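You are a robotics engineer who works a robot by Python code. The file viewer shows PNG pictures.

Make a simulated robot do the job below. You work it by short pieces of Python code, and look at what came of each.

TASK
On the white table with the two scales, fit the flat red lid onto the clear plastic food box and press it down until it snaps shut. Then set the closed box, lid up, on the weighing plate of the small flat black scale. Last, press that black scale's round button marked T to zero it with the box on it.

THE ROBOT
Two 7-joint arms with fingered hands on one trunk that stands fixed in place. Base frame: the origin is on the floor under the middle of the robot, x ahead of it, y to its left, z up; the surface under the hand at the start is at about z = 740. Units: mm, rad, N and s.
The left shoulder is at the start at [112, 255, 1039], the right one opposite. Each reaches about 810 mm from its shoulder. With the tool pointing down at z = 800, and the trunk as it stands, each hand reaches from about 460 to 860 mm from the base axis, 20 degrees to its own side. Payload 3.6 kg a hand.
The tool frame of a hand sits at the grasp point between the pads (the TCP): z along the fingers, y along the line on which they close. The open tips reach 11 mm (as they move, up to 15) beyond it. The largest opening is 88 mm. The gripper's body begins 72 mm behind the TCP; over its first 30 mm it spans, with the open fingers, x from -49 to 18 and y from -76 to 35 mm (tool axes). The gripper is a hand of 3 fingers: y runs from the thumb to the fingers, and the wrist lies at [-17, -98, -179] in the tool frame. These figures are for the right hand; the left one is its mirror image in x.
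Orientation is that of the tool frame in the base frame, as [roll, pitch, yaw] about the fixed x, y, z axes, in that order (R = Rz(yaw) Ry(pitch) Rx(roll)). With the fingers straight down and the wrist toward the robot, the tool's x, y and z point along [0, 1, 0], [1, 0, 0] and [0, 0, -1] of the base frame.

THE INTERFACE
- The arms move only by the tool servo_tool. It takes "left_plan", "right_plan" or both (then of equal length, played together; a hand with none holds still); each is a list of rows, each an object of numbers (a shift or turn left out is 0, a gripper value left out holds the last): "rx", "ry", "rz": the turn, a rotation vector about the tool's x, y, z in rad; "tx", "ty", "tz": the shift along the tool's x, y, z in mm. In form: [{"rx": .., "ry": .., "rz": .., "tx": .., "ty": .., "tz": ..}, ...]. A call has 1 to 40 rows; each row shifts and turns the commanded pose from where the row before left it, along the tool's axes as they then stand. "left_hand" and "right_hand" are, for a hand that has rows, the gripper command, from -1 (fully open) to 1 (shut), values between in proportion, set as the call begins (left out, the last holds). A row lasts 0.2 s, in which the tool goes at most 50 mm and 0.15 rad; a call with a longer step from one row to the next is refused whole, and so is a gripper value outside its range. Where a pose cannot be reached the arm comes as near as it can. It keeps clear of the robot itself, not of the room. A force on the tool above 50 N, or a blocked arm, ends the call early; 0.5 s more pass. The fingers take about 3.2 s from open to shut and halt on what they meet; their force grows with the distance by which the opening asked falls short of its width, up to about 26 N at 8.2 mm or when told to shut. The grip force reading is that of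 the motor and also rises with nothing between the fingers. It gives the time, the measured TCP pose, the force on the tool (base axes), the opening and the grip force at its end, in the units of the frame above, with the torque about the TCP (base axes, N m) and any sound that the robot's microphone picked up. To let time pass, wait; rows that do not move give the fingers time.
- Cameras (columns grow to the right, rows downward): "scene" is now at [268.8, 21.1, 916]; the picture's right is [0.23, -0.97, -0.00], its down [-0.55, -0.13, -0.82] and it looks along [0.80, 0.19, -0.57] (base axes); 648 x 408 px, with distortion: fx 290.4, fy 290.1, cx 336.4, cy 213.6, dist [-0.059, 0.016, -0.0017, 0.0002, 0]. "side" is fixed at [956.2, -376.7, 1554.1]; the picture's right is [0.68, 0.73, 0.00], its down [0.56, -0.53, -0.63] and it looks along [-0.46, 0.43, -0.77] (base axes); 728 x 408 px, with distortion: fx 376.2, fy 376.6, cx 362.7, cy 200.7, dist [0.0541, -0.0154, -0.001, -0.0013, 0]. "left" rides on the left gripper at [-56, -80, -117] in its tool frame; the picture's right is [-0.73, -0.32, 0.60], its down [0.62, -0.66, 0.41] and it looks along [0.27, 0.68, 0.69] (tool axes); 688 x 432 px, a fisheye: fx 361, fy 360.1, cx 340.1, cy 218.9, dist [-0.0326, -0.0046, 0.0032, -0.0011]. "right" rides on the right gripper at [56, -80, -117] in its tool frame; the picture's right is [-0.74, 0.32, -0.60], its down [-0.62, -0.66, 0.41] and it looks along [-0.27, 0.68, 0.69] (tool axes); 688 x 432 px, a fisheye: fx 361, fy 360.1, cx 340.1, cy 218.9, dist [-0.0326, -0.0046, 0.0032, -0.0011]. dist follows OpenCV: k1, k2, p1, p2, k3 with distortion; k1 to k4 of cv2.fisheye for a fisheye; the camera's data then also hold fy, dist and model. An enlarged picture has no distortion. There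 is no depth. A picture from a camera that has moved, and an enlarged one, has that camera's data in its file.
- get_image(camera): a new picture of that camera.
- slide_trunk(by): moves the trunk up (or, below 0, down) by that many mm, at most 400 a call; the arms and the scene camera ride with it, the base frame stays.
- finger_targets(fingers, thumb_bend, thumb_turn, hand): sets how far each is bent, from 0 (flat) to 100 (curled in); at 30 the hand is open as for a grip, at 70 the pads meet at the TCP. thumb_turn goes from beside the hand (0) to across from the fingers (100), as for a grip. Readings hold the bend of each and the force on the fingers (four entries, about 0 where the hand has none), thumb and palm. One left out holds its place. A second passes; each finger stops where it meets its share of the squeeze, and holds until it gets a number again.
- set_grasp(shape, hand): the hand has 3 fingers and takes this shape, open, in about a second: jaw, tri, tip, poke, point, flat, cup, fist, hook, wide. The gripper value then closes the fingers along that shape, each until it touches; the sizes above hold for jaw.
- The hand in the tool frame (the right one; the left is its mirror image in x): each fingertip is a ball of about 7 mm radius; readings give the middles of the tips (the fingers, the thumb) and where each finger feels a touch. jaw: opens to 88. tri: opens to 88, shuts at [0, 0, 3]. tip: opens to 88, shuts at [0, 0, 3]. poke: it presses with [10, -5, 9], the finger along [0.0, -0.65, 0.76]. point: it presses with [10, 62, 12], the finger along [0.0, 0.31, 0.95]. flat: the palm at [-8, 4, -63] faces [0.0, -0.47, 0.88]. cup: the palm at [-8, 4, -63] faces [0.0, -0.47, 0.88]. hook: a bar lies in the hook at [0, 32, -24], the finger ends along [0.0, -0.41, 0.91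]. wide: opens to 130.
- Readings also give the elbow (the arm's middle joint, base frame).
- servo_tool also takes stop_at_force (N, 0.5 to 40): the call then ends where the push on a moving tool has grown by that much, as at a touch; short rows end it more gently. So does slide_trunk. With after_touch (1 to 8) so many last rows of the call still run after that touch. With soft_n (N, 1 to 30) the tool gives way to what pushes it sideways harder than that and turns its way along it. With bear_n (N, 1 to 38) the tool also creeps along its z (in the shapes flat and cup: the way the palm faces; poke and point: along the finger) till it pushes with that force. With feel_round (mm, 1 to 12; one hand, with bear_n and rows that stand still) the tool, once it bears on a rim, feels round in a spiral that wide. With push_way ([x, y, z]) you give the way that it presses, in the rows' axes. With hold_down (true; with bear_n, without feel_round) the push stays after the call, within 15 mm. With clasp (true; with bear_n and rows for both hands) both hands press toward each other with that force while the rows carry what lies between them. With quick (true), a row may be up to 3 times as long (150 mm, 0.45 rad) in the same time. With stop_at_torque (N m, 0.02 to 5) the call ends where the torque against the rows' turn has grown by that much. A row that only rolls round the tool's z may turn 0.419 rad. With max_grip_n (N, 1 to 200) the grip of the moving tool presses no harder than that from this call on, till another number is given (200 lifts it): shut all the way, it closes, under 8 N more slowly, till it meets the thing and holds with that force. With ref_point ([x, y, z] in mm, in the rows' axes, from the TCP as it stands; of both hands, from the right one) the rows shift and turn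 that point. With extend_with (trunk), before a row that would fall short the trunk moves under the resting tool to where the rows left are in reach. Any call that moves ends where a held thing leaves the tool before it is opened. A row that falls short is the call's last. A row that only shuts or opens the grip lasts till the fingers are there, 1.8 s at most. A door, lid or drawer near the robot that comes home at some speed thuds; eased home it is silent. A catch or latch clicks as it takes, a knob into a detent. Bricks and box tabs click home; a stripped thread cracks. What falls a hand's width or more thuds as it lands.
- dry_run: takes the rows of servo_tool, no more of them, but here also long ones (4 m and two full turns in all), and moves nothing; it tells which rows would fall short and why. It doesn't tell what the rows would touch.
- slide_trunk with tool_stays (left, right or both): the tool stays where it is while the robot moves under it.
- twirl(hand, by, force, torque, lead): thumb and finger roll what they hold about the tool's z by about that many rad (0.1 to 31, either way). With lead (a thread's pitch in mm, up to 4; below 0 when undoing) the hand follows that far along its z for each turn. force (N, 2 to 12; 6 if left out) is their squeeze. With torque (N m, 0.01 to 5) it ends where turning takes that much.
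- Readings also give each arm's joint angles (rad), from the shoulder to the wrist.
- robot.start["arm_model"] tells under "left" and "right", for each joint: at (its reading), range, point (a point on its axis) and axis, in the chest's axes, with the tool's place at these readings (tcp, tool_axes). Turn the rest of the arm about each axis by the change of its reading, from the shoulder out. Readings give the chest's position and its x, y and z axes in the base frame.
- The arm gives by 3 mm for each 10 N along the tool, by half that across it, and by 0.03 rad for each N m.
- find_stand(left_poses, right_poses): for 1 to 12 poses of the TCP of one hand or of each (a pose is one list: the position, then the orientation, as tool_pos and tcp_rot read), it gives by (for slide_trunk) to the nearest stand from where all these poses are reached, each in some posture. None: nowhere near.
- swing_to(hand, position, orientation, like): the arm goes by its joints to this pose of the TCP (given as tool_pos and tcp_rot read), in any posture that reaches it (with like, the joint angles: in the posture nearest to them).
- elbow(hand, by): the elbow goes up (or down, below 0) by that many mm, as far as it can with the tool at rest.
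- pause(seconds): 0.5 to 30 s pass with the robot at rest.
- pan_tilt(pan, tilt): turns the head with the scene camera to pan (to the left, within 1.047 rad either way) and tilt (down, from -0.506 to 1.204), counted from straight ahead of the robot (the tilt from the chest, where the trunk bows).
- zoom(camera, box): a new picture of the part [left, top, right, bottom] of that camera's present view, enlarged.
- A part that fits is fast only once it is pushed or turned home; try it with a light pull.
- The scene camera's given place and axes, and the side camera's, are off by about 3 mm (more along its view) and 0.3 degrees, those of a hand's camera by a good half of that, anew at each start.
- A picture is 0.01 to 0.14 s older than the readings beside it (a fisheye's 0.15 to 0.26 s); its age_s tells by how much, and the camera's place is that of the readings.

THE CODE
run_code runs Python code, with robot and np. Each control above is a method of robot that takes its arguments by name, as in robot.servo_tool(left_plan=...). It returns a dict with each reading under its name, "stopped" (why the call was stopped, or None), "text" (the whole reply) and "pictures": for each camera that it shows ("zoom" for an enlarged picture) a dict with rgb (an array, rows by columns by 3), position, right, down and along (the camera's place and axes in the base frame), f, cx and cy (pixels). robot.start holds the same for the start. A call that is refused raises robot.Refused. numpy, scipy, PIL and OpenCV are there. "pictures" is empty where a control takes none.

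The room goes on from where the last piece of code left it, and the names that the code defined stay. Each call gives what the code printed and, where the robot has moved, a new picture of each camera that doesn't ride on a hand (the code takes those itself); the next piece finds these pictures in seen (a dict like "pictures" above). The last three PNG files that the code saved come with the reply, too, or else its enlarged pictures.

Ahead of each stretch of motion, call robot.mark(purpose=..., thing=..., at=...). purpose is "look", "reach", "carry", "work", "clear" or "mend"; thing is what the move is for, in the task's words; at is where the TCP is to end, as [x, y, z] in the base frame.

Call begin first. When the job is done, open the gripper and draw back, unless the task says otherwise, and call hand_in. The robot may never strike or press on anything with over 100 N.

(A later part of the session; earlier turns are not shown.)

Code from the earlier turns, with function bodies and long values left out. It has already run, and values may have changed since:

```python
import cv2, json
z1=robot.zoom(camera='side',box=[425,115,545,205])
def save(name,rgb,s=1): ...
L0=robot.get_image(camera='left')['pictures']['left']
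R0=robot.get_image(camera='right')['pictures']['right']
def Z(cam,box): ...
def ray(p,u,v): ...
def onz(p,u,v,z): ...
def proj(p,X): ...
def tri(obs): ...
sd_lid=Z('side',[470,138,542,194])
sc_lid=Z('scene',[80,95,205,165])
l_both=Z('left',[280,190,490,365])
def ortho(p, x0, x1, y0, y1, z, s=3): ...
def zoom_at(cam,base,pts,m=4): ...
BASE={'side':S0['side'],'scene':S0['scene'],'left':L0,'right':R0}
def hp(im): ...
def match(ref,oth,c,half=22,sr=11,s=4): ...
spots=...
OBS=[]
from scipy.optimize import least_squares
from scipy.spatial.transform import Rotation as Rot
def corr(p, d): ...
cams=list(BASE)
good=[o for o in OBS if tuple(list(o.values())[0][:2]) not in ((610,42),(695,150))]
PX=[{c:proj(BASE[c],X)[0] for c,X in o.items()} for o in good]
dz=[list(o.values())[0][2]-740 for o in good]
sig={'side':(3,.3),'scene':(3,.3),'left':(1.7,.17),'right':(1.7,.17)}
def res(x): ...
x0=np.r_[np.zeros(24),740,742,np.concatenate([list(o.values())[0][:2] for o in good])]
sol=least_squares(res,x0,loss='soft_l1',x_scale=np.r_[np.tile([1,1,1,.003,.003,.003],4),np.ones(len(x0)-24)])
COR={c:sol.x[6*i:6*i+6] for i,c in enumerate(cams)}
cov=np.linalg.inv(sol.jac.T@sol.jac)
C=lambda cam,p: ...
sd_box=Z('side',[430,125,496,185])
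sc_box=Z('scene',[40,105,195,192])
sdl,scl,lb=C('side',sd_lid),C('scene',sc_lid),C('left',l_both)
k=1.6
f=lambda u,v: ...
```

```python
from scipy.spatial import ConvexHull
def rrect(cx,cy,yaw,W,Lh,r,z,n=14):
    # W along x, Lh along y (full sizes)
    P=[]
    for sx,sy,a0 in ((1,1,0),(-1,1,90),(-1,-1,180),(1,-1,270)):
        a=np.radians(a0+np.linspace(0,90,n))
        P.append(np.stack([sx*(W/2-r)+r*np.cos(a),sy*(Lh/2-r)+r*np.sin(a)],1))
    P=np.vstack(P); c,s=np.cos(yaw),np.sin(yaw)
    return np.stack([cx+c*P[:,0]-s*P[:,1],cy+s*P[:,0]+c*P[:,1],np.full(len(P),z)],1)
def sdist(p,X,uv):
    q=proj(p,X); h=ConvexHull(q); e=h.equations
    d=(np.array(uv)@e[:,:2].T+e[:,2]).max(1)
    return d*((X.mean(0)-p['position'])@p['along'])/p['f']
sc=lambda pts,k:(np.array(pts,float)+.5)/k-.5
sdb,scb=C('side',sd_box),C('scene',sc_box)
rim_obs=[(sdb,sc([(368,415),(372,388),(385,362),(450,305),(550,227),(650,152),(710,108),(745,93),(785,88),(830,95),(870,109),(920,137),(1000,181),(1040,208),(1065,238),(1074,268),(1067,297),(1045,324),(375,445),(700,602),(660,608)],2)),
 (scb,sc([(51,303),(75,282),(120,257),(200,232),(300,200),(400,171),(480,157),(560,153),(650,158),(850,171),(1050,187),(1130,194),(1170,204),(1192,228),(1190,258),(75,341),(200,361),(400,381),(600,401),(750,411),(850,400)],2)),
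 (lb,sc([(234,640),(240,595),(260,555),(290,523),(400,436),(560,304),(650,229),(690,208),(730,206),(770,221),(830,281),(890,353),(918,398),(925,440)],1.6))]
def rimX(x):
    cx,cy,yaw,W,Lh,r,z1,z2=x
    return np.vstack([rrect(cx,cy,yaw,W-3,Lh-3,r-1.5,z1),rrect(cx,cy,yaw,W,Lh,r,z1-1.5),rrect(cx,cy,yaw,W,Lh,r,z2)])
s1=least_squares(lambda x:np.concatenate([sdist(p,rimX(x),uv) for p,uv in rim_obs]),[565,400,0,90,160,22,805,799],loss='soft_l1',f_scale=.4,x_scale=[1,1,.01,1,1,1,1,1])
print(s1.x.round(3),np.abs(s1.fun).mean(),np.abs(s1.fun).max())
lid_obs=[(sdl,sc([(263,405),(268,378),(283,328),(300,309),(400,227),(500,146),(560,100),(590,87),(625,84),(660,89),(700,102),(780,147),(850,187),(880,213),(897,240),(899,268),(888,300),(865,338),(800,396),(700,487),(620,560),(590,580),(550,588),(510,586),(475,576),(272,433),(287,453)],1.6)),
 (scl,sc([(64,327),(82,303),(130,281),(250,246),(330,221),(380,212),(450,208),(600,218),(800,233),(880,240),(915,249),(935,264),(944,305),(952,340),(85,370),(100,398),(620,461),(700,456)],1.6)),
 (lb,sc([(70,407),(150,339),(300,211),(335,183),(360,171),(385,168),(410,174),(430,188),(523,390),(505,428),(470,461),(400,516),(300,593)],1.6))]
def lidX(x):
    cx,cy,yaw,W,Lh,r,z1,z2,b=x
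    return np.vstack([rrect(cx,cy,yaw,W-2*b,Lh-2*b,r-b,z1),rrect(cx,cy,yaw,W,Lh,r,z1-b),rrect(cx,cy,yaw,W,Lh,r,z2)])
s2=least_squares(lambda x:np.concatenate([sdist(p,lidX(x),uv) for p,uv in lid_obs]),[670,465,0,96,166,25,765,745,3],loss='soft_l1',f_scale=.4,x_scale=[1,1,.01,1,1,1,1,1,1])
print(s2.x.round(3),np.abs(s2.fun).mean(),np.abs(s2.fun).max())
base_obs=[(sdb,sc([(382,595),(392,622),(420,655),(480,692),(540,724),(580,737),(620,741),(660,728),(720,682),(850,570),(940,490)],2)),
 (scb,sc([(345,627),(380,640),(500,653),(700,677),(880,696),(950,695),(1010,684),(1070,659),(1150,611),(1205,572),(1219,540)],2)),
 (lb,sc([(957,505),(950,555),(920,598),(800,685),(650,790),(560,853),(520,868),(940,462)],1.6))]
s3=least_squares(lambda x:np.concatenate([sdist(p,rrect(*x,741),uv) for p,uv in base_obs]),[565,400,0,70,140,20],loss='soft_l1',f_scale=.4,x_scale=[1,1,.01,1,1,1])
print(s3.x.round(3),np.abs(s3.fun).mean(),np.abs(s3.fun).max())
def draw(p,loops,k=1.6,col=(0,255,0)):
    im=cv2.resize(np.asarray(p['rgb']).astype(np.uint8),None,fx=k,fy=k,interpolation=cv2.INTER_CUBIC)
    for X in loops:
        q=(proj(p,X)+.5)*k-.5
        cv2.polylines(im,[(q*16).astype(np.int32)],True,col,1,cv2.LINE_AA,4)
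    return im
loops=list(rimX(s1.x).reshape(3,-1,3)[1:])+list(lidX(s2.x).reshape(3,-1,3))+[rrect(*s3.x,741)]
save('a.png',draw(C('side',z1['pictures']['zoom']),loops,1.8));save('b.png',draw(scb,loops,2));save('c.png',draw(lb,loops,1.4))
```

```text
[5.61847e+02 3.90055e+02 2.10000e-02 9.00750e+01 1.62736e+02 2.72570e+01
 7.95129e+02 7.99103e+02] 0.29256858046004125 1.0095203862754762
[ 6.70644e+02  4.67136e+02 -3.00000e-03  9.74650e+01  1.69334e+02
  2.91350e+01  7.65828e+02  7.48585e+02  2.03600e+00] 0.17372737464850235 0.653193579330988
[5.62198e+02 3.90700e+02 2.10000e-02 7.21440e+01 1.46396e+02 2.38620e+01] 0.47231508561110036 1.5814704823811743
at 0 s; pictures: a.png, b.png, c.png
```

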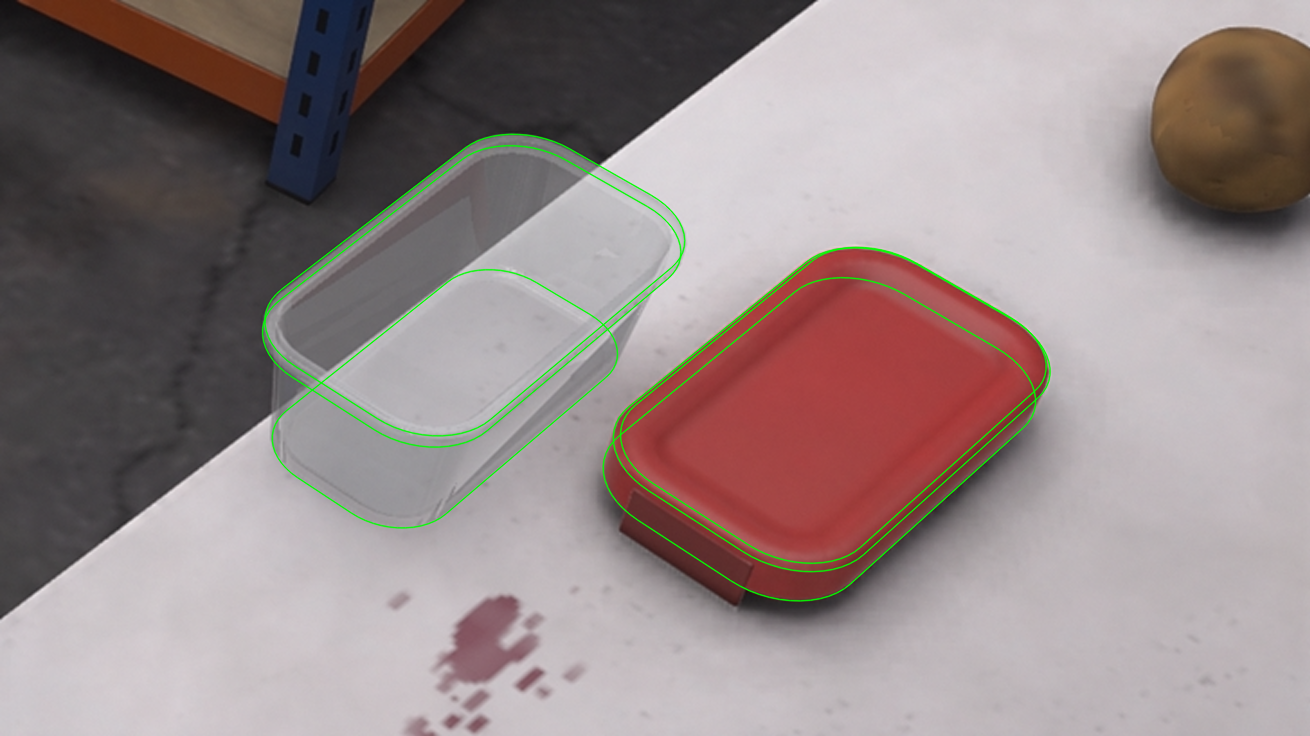

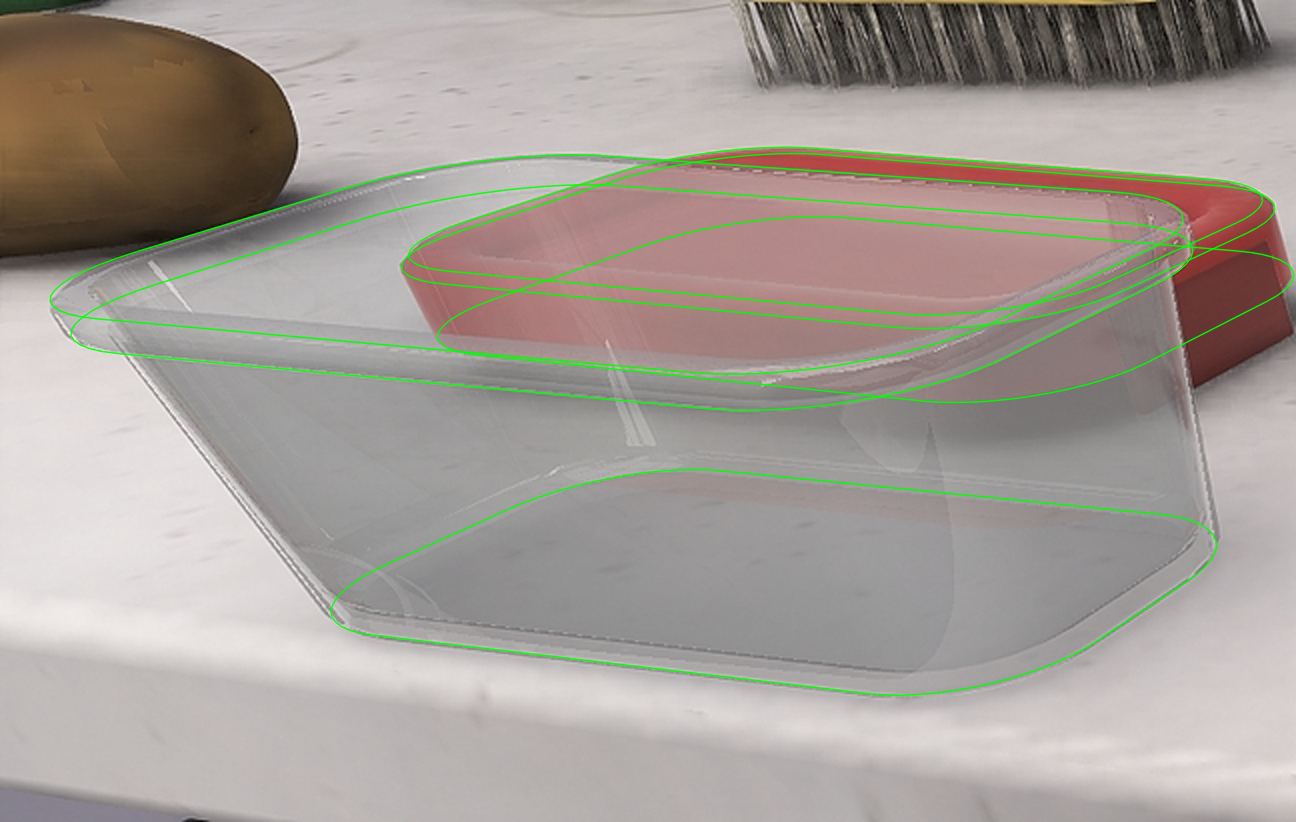

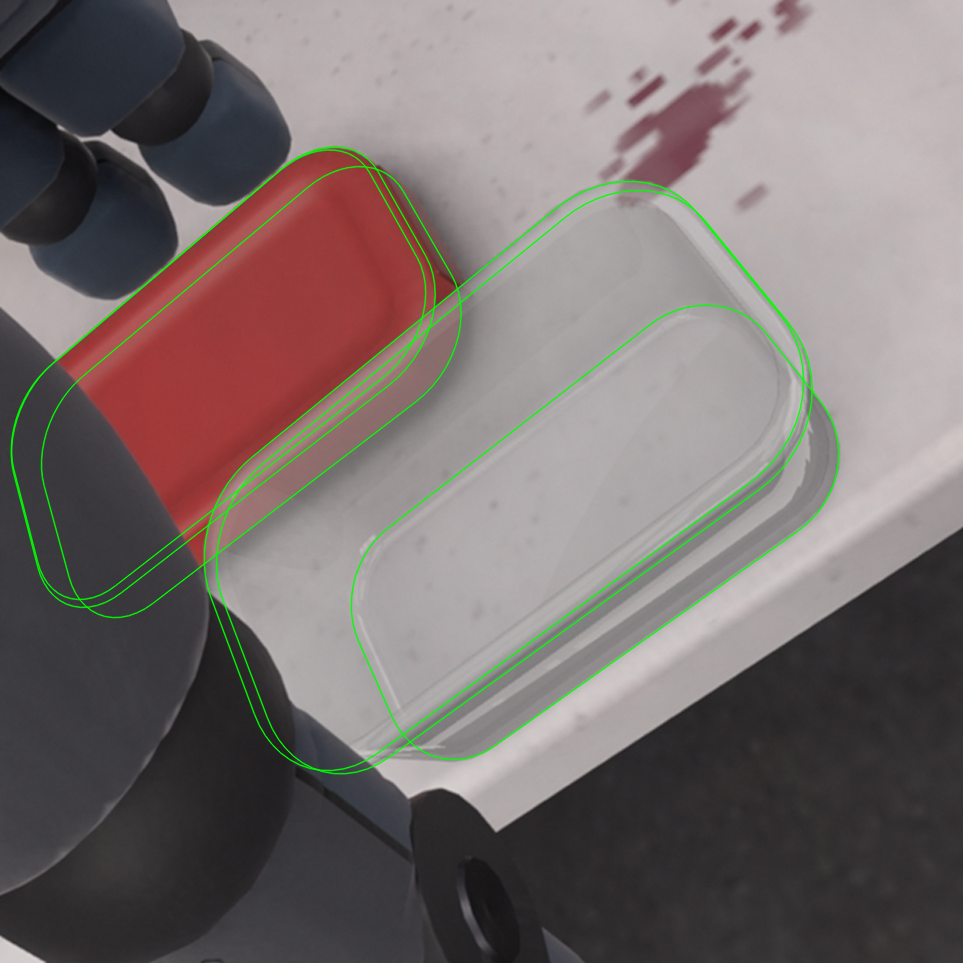

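```python
sd_sc=Z('side',[280,248,410,372])
sc_sc=Z('scene',[455,120,648,235])
r_sc=Z('right',[165,170,380,400])
for n,p in (('sd_sc',sd_sc),('sc_sc',sc_sc),('r_sc',r_sc)):
    print(n,p['f'],p['rgb'].shape); save(n+'.png',p['rgb'],2 if n!='r_sc' else 1.5)
```

```text
sd_sc 1255.2 (409, 728, 3)
sc_sc 904.9 (411, 648, 3)
r_sc 893.8 (688, 688, 3)
at 0 s; pictures: sd_sc.png, sc_sc.png, r_sc.png
```

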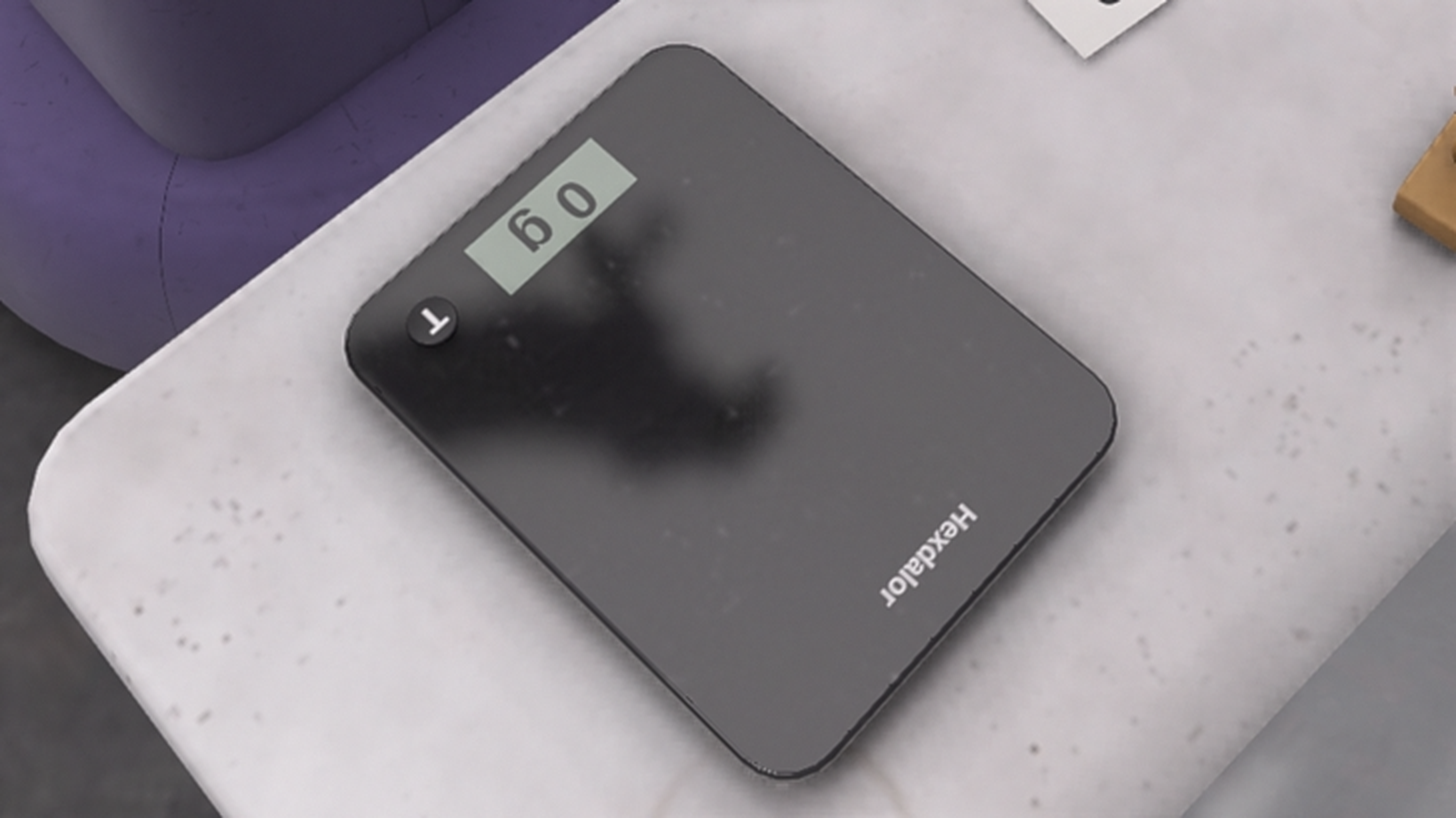

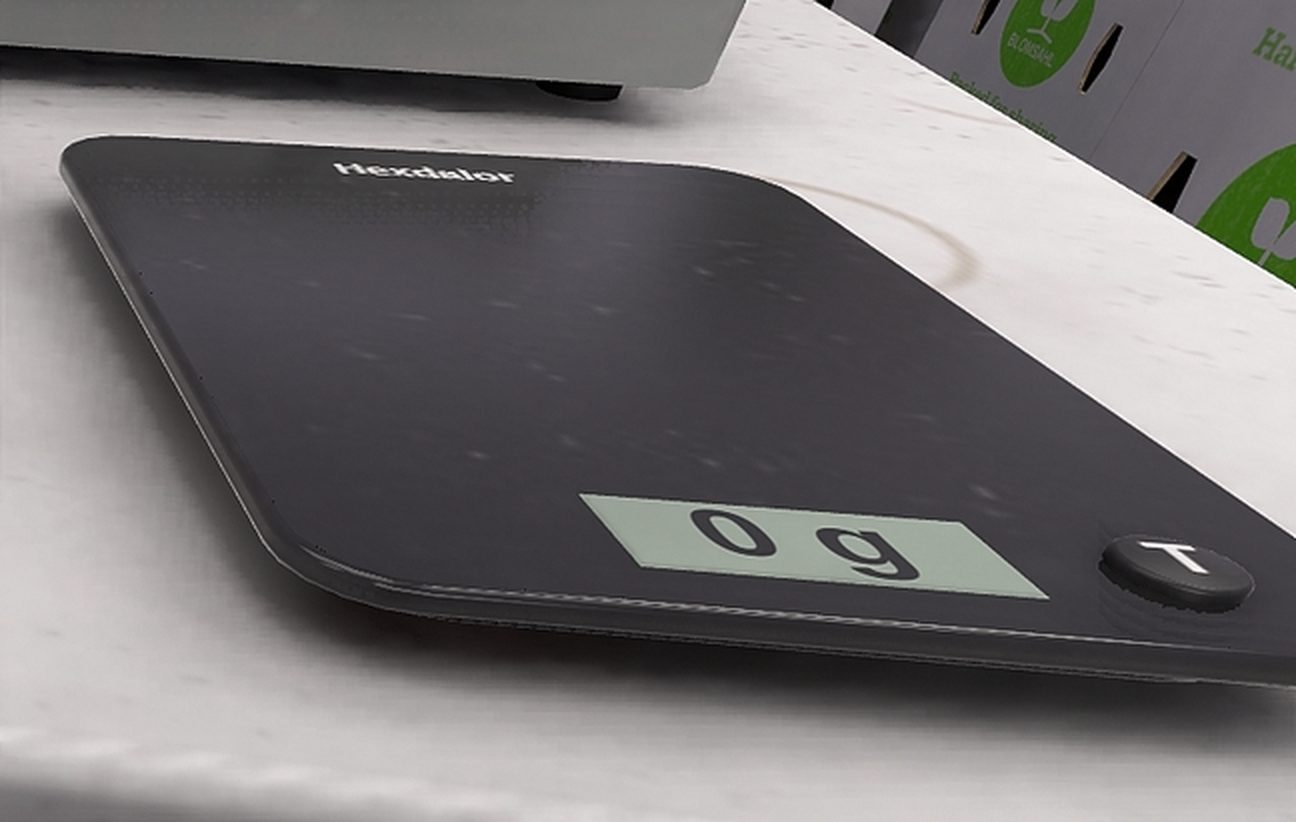

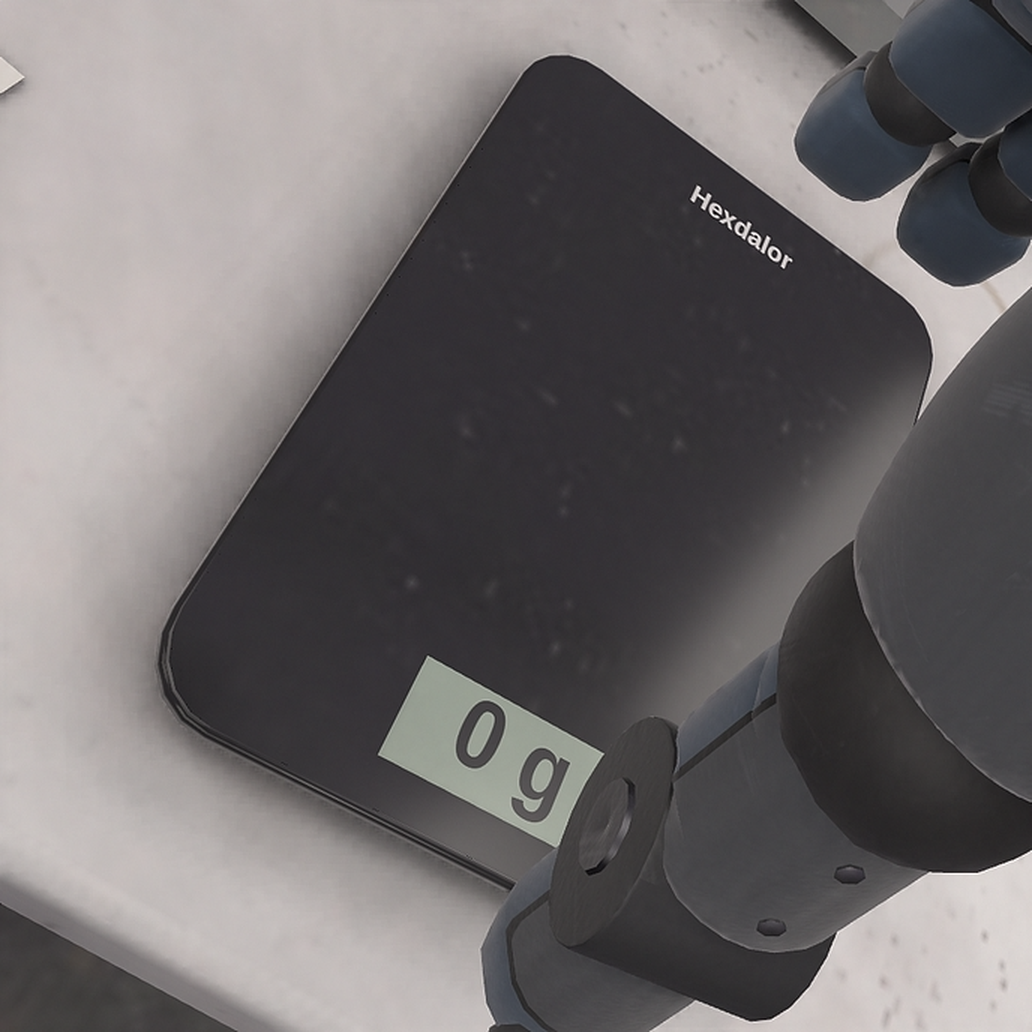

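```python
a,b,c=C('side',sd_sc),C('scene',sc_sc),C('right',r_sc)
P=lambda p,u,v,k:(p,(u+.5)/k-.5,(v+.5)/k-.5)
print('disp far left',tri([P(a,637,179,2),P(b,579,493,2),P(c,427,655,1.5)]))
print('disp near left',tri([P(a,591,138,2),P(b,640,566,2),P(c,378,756,1.5)]))
print('disp near right',tri([P(a,464,250,2),P(b,1050,599,2)]))
print('disp far right',tri([P(a,511,295,2),P(b,961,522,2)]))
print('T foot',tri([P(a,424,310,2),P(b,1199,572,2)]))
print('T top',tri([P(a,440,326,2),P(b,1168,546,2)]))
print('btn',tri([P(a,432,319,2),P(b,1180,558,2)]))
zs=755
ims=[ortho(p,530,810,-260,-50,zs,2.5) for p in (a,b,c)]
save('a.png',np.hstack(ims))
h1=Z('side',[400,0,480,100]); save('b.png',h1['rgb'],2)
h2=Z('side',[270,110,370,235]); save('c.png',h2['rgb'],2)
```

```text
disp far left (array([ 593.56249845, -138.80936274,  757.55387322]), [0.18719353800685445, 0.12602121495911775, 0.09011008617425818])
disp near left (array([ 569.61012907, -140.47482691,  757.38968148]), [0.1052434145248624, 0.3086539329861624, 0.40438021071054925])
disp near right (array([ 573.48821067, -200.12404146,  757.41056492]), [0.2346950979734198, 0.23469509797334578])
disp far right (array([ 597.80679915, -198.74491652,  757.39783853]), [0.16894353634490875, 0.16894353634495884])
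T foot (array([ 583.20148022, -224.20807812,  760.01941565]), [0.3155315248291415, 0.3155315248291874])
T top (array([ 591.42299706, -223.97256855,  760.04256884]), [0.07620667800720984, 0.07620667800714219])
btn (array([ 587.67985461, -224.12598743,  759.90445315]), [0.39837555532265934, 0.3983755553226353])
at 0 s; pictures: a.png, b.png, c.png
```

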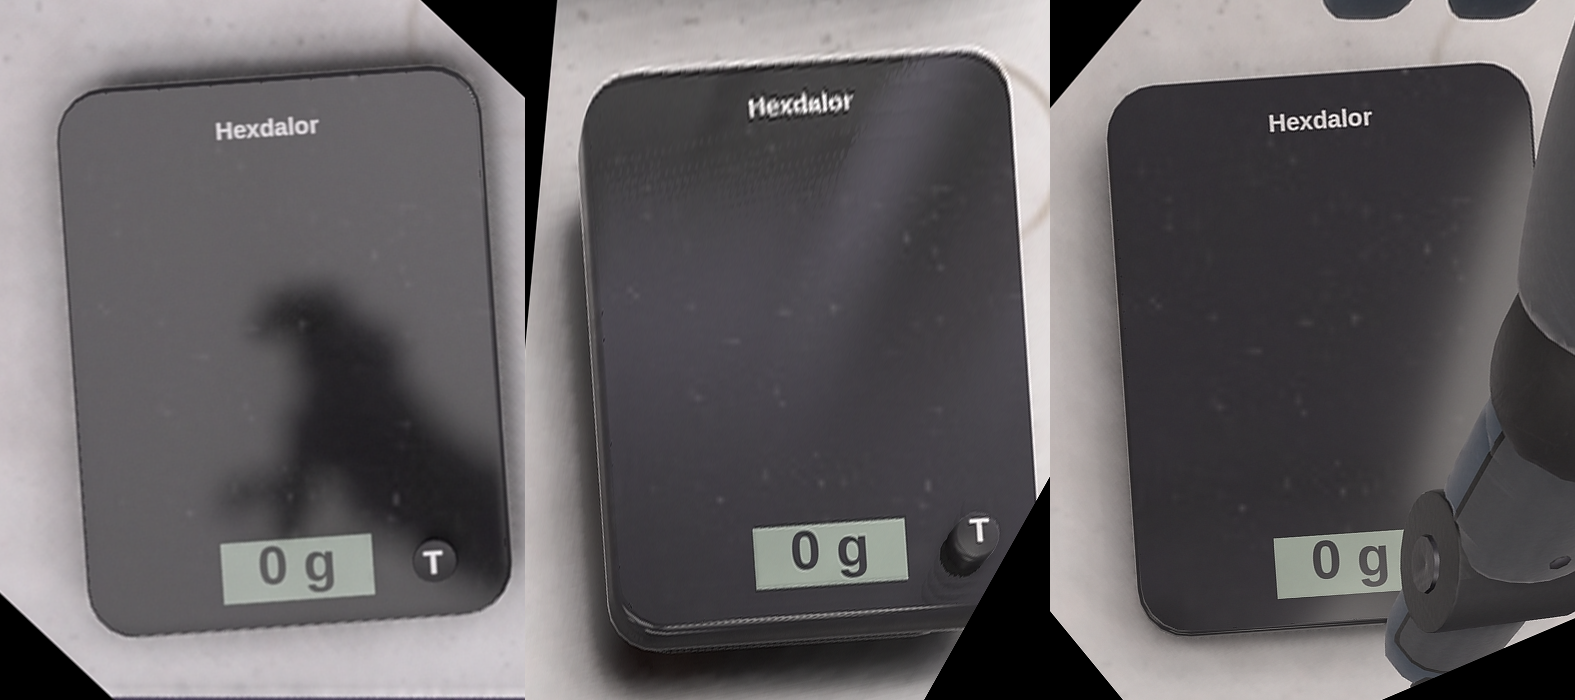

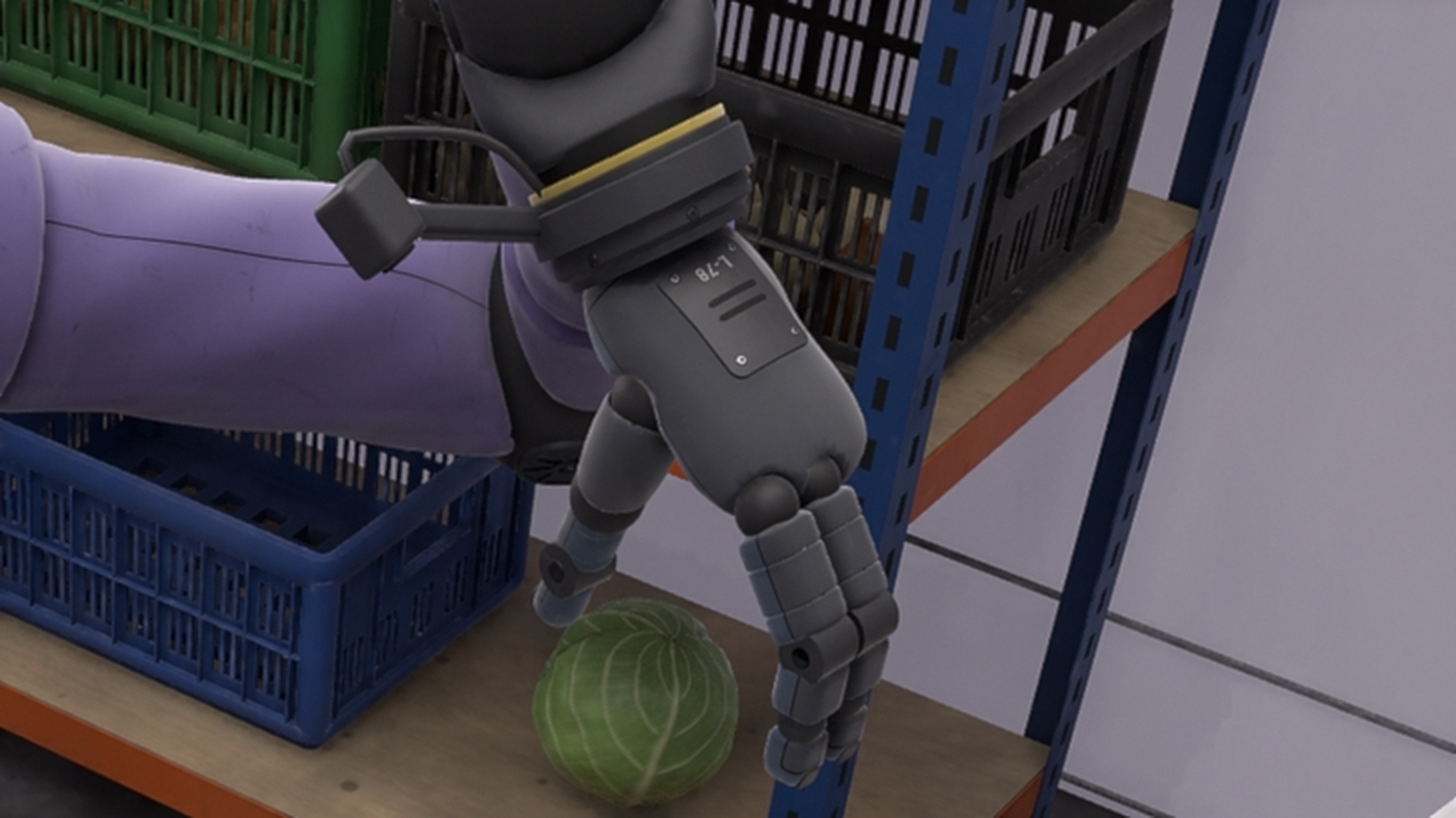

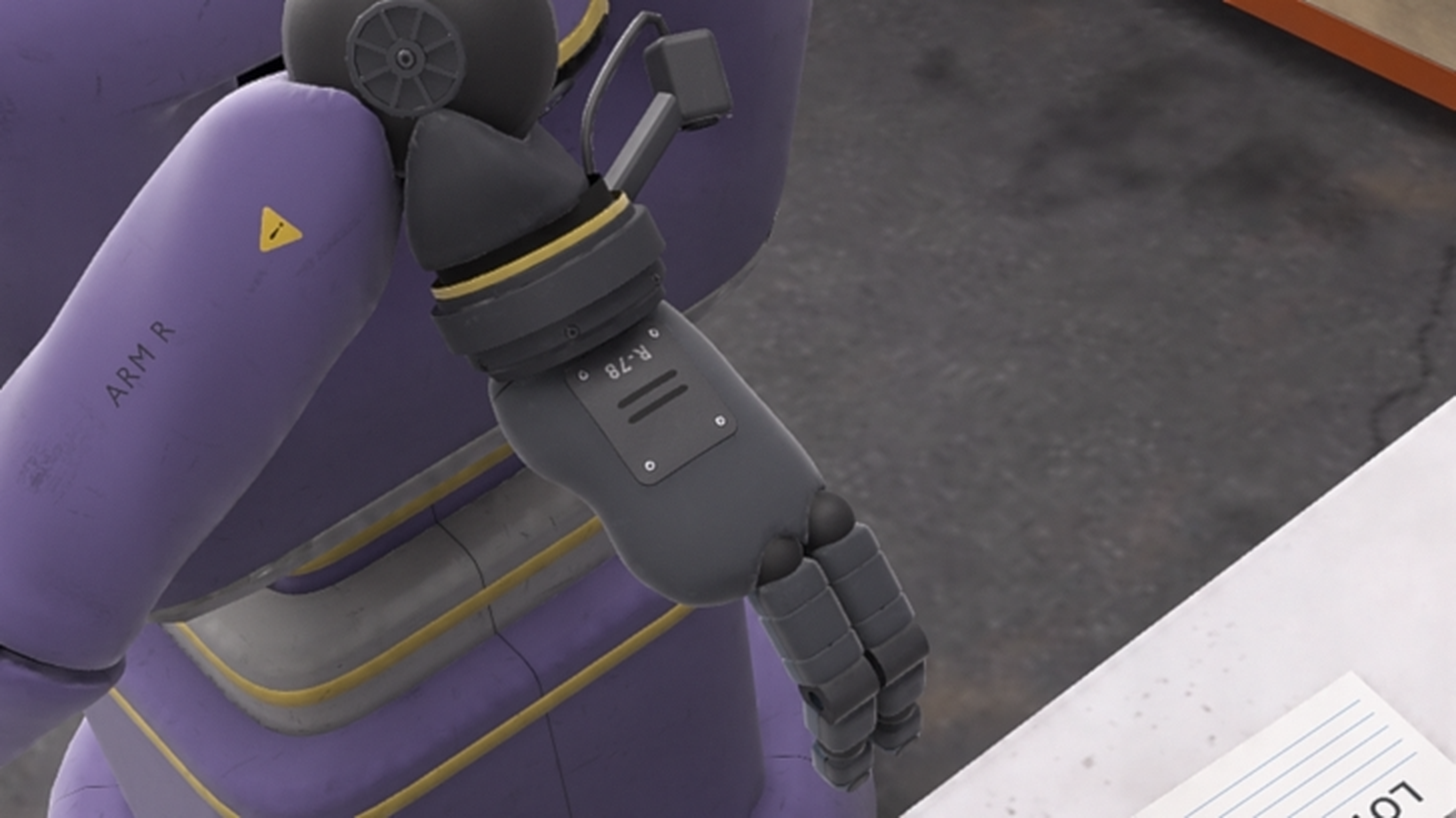

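```python
def Rdown(yaw=0.,pitch=0.,roll=0.):
    # yaw about base z; pitch about tool x ; roll about tool y
    R0_=np.array([[0,1,0],[1,0,0],[0,0,-1.]]).T
    return Rot.from_euler('z',yaw).as_matrix()@R0_@Rot.from_rotvec([pitch,0,0]).as_matrix()@Rot.from_rotvec([0,roll,0]).as_matrix()
def rpy(R): return [float(v) for v in Rot.from_matrix(R).as_euler('xyz')]
def Rof(r): return Rot.from_euler('xyz',r).as_matrix()
def pose(p,R): return [float(v) for v in p]+rpy(R)
def rows_from(poses):
    out=[]
    for (p0,R0_),(p1,R1) in zip(poses[:-1],poses[1:]):
        t=R0_.T@(np.array(p1,float)-np.array(p0,float)); r=Rot.from_matrix(R0_.T@R1).as_rotvec()
        out.append(dict(tx=float(t[0]),ty=float(t[1]),tz=float(t[2]),rx=float(r[0]),ry=float(r[1]),rz=float(r[2])))
    return out
last=robot.start
def cur(h,r=None):
    r=r or last
    return np.array(r[h+'_tool_pos'],float),Rof(r[h+'_tcp_rot'])
print(rpy(Rdown()))
for yaw in (0.066,-0.3,-0.6,-1.0,-1.5):
    for z in (815,850):
        r=robot.find_stand(left_poses=[pose([680,-163,z],Rdown(yaw))])
        print(yaw,z,r['text'])
print(robot.find_stand(left_poses=[pose([671,472,757],Rdown()),pose([671,472,840],Rdown()),pose([562,395,797],Rdown()),pose([562,395,850],Rdown())])['text'])
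r=robot.dry_run(left_plan=rows_from([cur('left'),([671,472,840],Rdown()),([671,472,757],Rdown()),([671,472,840],Rdown()),([562,395,840],Rdown()),([562,395,797],Rdown()),([562,395,850],Rdown()),([620,150,850],Rdown()),([660,0,850],Rdown()),([680,-163,850],Rdown(.066)),([680,-163,815],Rdown(.066))]))
print(r['text'])
```

```text
[3.141592653589793, 0.0, 1.5707963267948966]
0.066 815 by: None
0.066 850 by: None
-0.3 815 by: None
-0.3 850 by: None
-0.6 815 by: -100.0
-0.6 850 by: None
-1.0 815 by: None
-1.0 850 by: None
-1.5 815 by: None
-1.5 850 by: None
by: -100.0
left hand would fall short: row 9, 10 (row 9: the arm would meet the other arm; short by 96.0 mm and 0.035 rad; no clear posture reaches the last pose from here; with extend_with the robot looks for a place from which the rows are in reach)
left fingertips at the last pose, as now bent (base frame): [[729.0, -171.0, 814.0], [727.0, -151.0, 814.0], [626.0, -168.0, 816.0]]
at 0 s; pictures: scene, side
```

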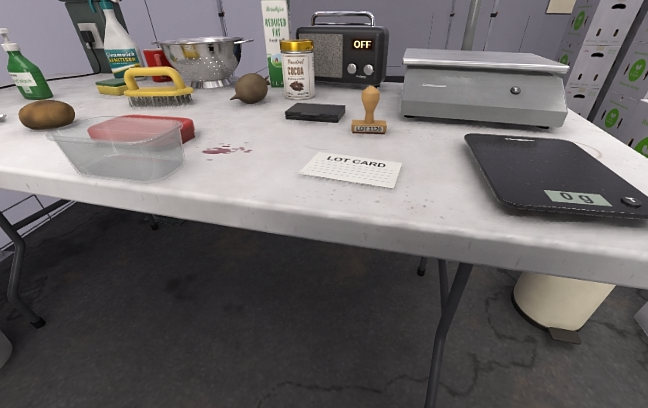

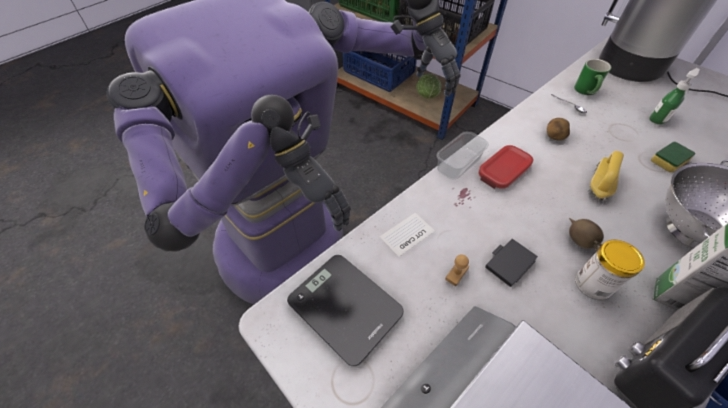

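```python
Rp=([520,-400,930],Rdown())
for yaw in (0.066,-0.3,-0.6,-1.0,-1.5):
    Lp=[cur('left'),([562,395,850],Rdown()),([620,150,850],Rdown(yaw*.5)),([660,0,850],Rdown(yaw*.8)),([675,-163,845],Rdown(yaw)),([675,-163,815],Rdown(yaw))]
    r=robot.dry_run(left_plan=rows_from(Lp),right_plan=rows_from([cur('right')]+[Rp]*5))
    print(yaw,r['text'])
    print(robot.find_stand(left_poses=[pose(*Lp[-1]),pose(*Lp[-2])],right_poses=[pose(*Rp)])['text'])
AM=robot.start['arm_model']
def fk(h,q,r=None):
    r=r or last; m=AM[h]
    R=np.eye(3);t=np.zeros(3);pts=[]
    for i in range(7):
        p=np.array(m['point'][i]);a=np.array(m['axis'][i]);a=a/np.linalg.norm(a)
        pts.append(R@p+t)
        Ri=Rot.from_rotvec(a*(q[i]-m['at'][i])).as_matrix()
        t=R@(p-Ri@p)+t;R=R@Ri
    Cc=np.array(r['chest axes']).T;cp=np.array(r['chest position'])
    return Cc@(R@np.array(m['tcp'])+t)+cp, Cc@R@np.array(m['tool_axes']).T, np.array(pts)@Cc.T+cp
print(fk('left',last['left_joint angles']))
```

```text
0.066 left hand would fall short: row 4, 5 (row 4: joint 2 at its end (1 is at the shoulder); short by 34.0 mm and 0.0 rad; no clear posture reaches the last pose from here; with extend_with the robot looks for a place from which the rows are in reach)
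left fingertips at the last pose, as now bent (base frame): [[724.0, -171.0, 814.0], [722.0, -151.0, 814.0], [621.0, -168.0, 816.0]]
right fingertips at the last pose, as now bent (base frame): [[570.0, -391.0, 927.0], [570.0, -411.0, 927.0], [468.0, -401.0, 929.0]]
by: None
-0.3 left hand would fall short: row 4, 5 (row 4: joint 2 at its end (1 is at the shoulder); short by 9.0 mm and 0.0 rad; the last pose is in reach with the trunk moved by -150.0 mm; with extend_with the robot looks for a place from which the rows are in reach)
left fingertips at the last pose, as now bent (base frame): [[718.0, -189.0, 814.0], [724.0, -170.0, 814.0], [623.0, -150.0, 816.0]]
right fingertips at the last pose, as now bent (base frame): [[570.0, -391.0, 927.0], [570.0, -411.0, 927.0], [468.0, -401.0, 929.0]]
by: None
-0.6 every row is in reach
left fingertips at the last pose, as now bent (base frame): [[708.0, -202.0, 814.0], [720.0, -185.0, 814.0], [630.0, -136.0, 815.0]]
right fingertips at the last pose, as now bent (base frame): [[570.0, -391.0, 927.0], [570.0, -411.0, 927.0], [468.0, -401.0, 929.0]]
by: None
-1.0 left hand would fall short: row 4, 5 (row 4: joint 2 at its end (1 is at the shoulder); short by 21.0 mm and 0.017 rad; no clear posture reaches the last pose from here; it does with the tool turned by [-0.105, -0.506, 0.0] rad about the base axes; with extend_with the robot looks for a place from which the rows are in reach)
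left fingertips at the last pose, as now bent (base frame): [[691.0, -213.0, 814.0], [708.0, -202.0, 814.0], [644.0, -122.0, 815.0]]
right fingertips at the last pose, as now bent (base frame): [[570.0, -391.0, 927.0], [570.0, -411.0, 927.0], [468.0, -401.0, 929.0]]
by: None
-1.5 left hand would fall short: row 4, 5 (row 4: the arm is stretched; short by 73.0 mm and 0.14 rad; the last pose is in reach with the trunk moved by -150.0 mm; with extend_with the robot looks for a place from which the rows are in reach)
left fingertips at the last pose, as now bent (base frame): [[666.0, -216.0, 814.0], [686.0, -215.0, 814.0], [668.0, -114.0, 815.0]]
right fingertips at the last pose, as now bent (base frame): [[570.0, -391.0, 927.0], [570.0, -411.0, 927.0], [468.0, -401.0, 929.0]]
by: None
(array([452.0785266 , 345.03508759, 994.48592392]), array([[ 0.00196151,  0.99991272,  0.00246025],
       [ 0.99999838, -0.00190192,  0.00109087],
       [ 0.00118755,  0.00245791, -0.99991464]]), array([[ 112.73788   ,  186.69401   , 1039.46484   ],
       [ 112.77600702,  254.69407999, 1039.51416969],
       [ 148.38683389,  335.28328463, 1007.86268477],
       [ 252.62175886,  521.9688969 ,  954.3360292 ],
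       [ 300.21231307,  482.64771905, 1028.72157161],
       [ 353.84342675,  361.72275847, 1173.14731745],
       [ 387.0162708 ,  361.75947842, 1129.37301731]]))
at 0 s; pictures: scene, side
```

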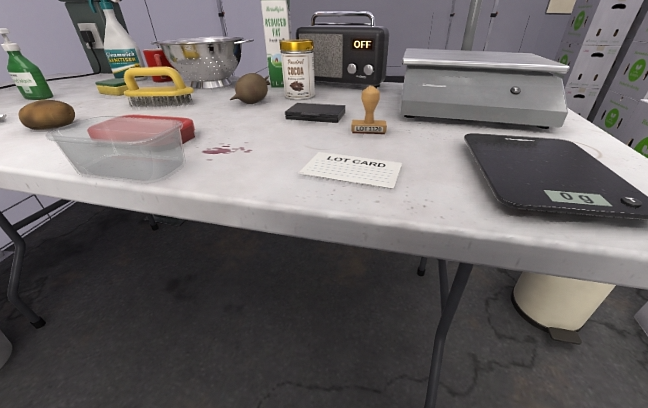

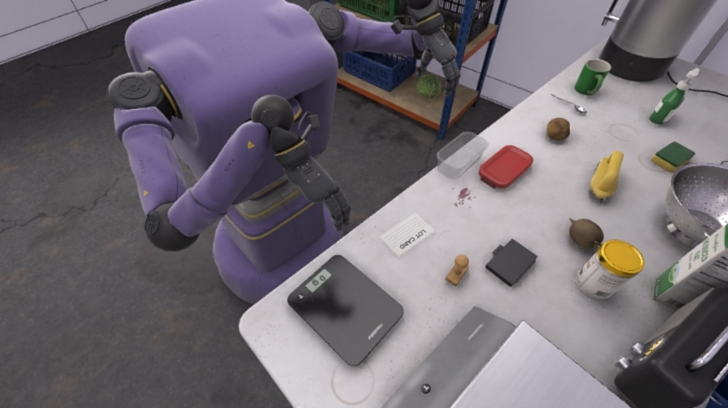

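```python
print(Rdown(0,0,-0.25)@np.array([17,-98,-179]))
for roll in (0,-0.2,-0.3):
  for pitch in (0,):
    for yaw in (0.0,-0.15,-0.3,-0.45,-0.6):
        Rr=lambda y:Rdown(y,pitch,roll)
        Lp=[cur('left'),([671,467,840],Rr(0)),([671,467,757],Rr(0)),([671,467,840],Rr(0)),([562,390,840],Rr(0.02)),([562,390,790],Rr(0.02)),([562,390,850],Rr(0.02)),([620,150,850],Rr(yaw*.5)),([660,0,850],Rr(yaw*.8)),([682,-161,845],Rr(yaw)),([682,-161,812],Rr(yaw)),([682,-161,855],Rr(yaw))]
        r=robot.dry_run(left_plan=rows_from(Lp),right_plan=rows_from([cur('right')]+[Rp]*(len(Lp)-1)))
        print(roll,pitch,yaw,r['text'].split('\n')[0][:170])
save('dummy.png',np.zeros((4,4,3)))
```

```text
[-98.          60.75681988 169.22945618]
0 0 0.0 left hand would fall short: row 9, 10, 11 (row 9: joint 2 at its end (1 is at the shoulder); short by 29.0 mm and 0.0 rad; no clear posture reaches the last pose from her
0 0 -0.15 left hand would fall short: row 9, 10, 11 (row 9: joint 2 at its end (1 is at the shoulder); short by 19.0 mm and 0.0 rad; the last pose is in reach with the trunk moved 
0 0 -0.3 left hand would fall short: row 9, 10, 11 (row 9: joint 2 at its end (1 is at the shoulder); short by 11.0 mm and 0.0 rad; the last pose is in reach with the trunk moved 
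0 0 -0.45 left hand would fall short: row 9, 10, 11 (row 9: joint 2 at its end (1 is at the shoulder); short by 9.0 mm and 0.0 rad; the last pose is in reach with the trunk moved b
0 0 -0.6 left hand would fall short: row 9, 10, 11 (row 9: joint 2 at its end (1 is at the shoulder); short by 8.0 mm and 0.0 rad; the last pose is in reach with the trunk moved b
-0.2 0 0.0 every row is in reach
-0.2 0 -0.15 every row is in reach
-0.2 0 -0.3 every row is in reach
-0.2 0 -0.45 every row is in reach
-0.2 0 -0.6 left hand would fall short: row 9, 10, 11 (row 9: joint 2 at its end (1 is at the shoulder); short by 5.0 mm and 0.0 rad; the last pose is in reach with the trunk moved b
-0.3 0 0.0 every row is in reach
-0.3 0 -0.15 every row is in reach
-0.3 0 -0.3 every row is in reach
-0.3 0 -0.45 every row is in reach
-0.3 0 -0.6 left hand would fall short: row 9, 10, 11 (row 9: joint 2 at its end (1 is at the shoulder); short by 6.0 mm and 0.0 rad; the last pose is in reach with the trunk moved b
at 0 s; pictures: scene, side
```

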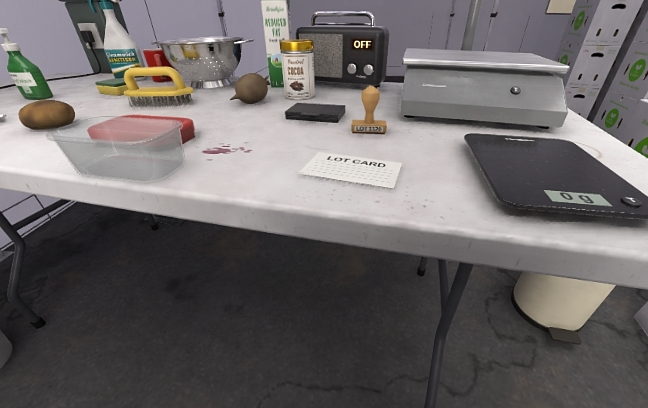

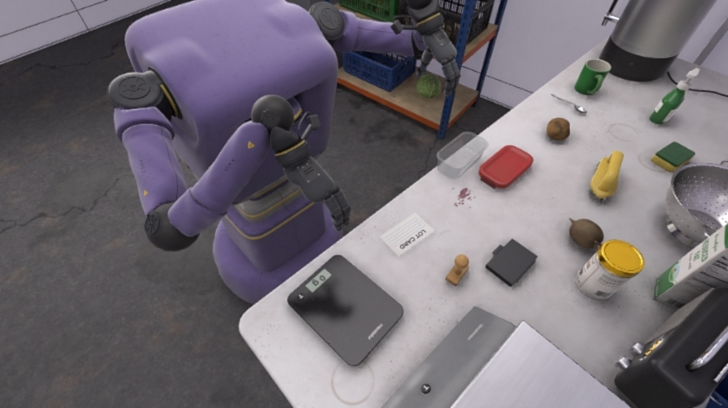

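```python
from scipy.interpolate import CubicSpline
from scipy.spatial.transform import Slerp
def path(way,n=None,vmax=40,wmax=.12):
    Pn=np.array([w[0] for w in way],float); Rs=Rot.from_matrix([w[1] for w in way])
    seg=np.maximum(np.linalg.norm(np.diff(Pn,axis=0),axis=1),1e-3)
    s=np.r_[0,np.cumsum(seg)]; cs=CubicSpline(s,Pn,bc_type='natural'); sl=Slerp(s,Rs)
    def make(n):
        t=np.linspace(0,1,n+1); u=np.clip((t-0.8*np.sin(2*np.pi*t)/(2*np.pi))*s[-1],0,s[-1])
        return [(cs(v),sl(v).as_matrix()) for v in u]
    if n: return make(n)
    for n in range(2,41):
        ps=make(n); rw=rows_from(ps)
        if max(np.linalg.norm([r['tx'],r['ty'],r['tz']]) for r in rw)<=vmax and max(np.linalg.norm([r['rx'],r['ry'],r['rz']]) for r in rw)<=wmax: break
    return ps
def show(r,h='left'):
    global last
    last=r
    print('\n'.join(l for l in r['text'].split('\n') if not l.startswith('right_' if h=='left' else 'left_' if h=='right' else '###')))
    print('stopped:',r['stopped'])
print(L0['position'],R0['position'])
LID=s2.x.copy(); BOX=s1.x.copy()
Rg=Rdown(LID[2],0,-0.2)
G=np.array([LID[0],LID[1],757.])
pre=G-Rg[:,2]*68
robot.mark(purpose='reach',thing='flat red lid',at=[float(v) for v in G])
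r=robot.set_grasp(shape='wide',hand='left'); show(r)
ps=path([cur('left'),(pre+[-45,-15,70],Rdown(0,0,-0.16)),(pre,Rg)],vmax=45)
r=robot.servo_tool(left_plan=rows_from(ps),left_hand=-0.72); show(r)
print(pre,rpy(Rg),len(ps))
```

```text
[ 375.   288.  1108.9] [ 481.6  -56.2 1076.7]
clock: 0.9
left_tool_pos: [457.4, 346.5, 991.2]
left_tcp_rot: [-3.141, -0.001, 1.571]
left_wrist_force: [0.1, 0.7, 0.6]
left_wrist_torque: [0.0, -0.01, 0.02]
left_finger_gap: 129.4
left_grasp_force: 0.1
left_shape: wide
left_bend: [15.0, 0.0, 100.0]
left_finger forces: [0.0, 0.0, 0.1, 0.1, 0.1, 0.0]
left_fingertips: [[-10.2, 72.6, -9.3], [10.1, 72.0, -9.7], [2.0, -70.6, -12.0]]
left_joint angles: [1.091, 1.037, -0.094, 2.313, 1.246, -2.009, 0.749]
left_elbow: [251.2, 519.6, 955.1]
trunk travel left (down, up): [-185.0, 573.0]
chest position: [97.6, 1.0, 1043.1]
chest axes: [[0.9695, -0.0001, -0.2449], [0.0, 1.0, -0.0007], [0.2449, 0.0007, 0.9695]]
head pan, tilt: [0.234, 0.599]
stopped: None
clock: 4.7
left_tool_pos: [667.4, 478.5, 826.5]
left_tcp_rot: [-3.138, 0.198, 1.568]
left_wrist_force: [-0.4, 0.6, 0.3]
left_wrist_torque: [-0.01, 0.0, -0.01]
left_finger_gap: 111.6
left_grasp_force: 0.0
left_shape: wide
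left_bend: [22.0, 0.0, 100.0]
left_finger forces: [0.1, 0.1, 0.0, 0.1, 0.0, 0.0]
left_fingertips: [[-10.4, 64.4, -4.1], [10.0, 63.9, -3.6], [-0.5, -63.4, -5.3]]
left_joint angles: [1.103, 0.859, -0.346, 1.189, 1.094, -1.285, -0.012]
left_elbow: [292.0, 484.0, 921.6]
left joints allow a turn about the tool's z of: [0.698, -1.92]
trunk travel left (down, up): [-185.0, 573.0]
chest position: [97.6, 0.2, 1041.1]
chest axes: [[0.9693, -0.0002, -0.246], [0.0, 1.0, -0.0009], [0.246, 0.0009, 0.9693]]
head pan, tilt: [0.234, 0.599]
stopped: None
[670.69123275 480.64556336 823.64452729] [3.141592653589793, 0.19999999999999996, 1.5673030317293586] 14
at 5 s; pictures: scene, side
```

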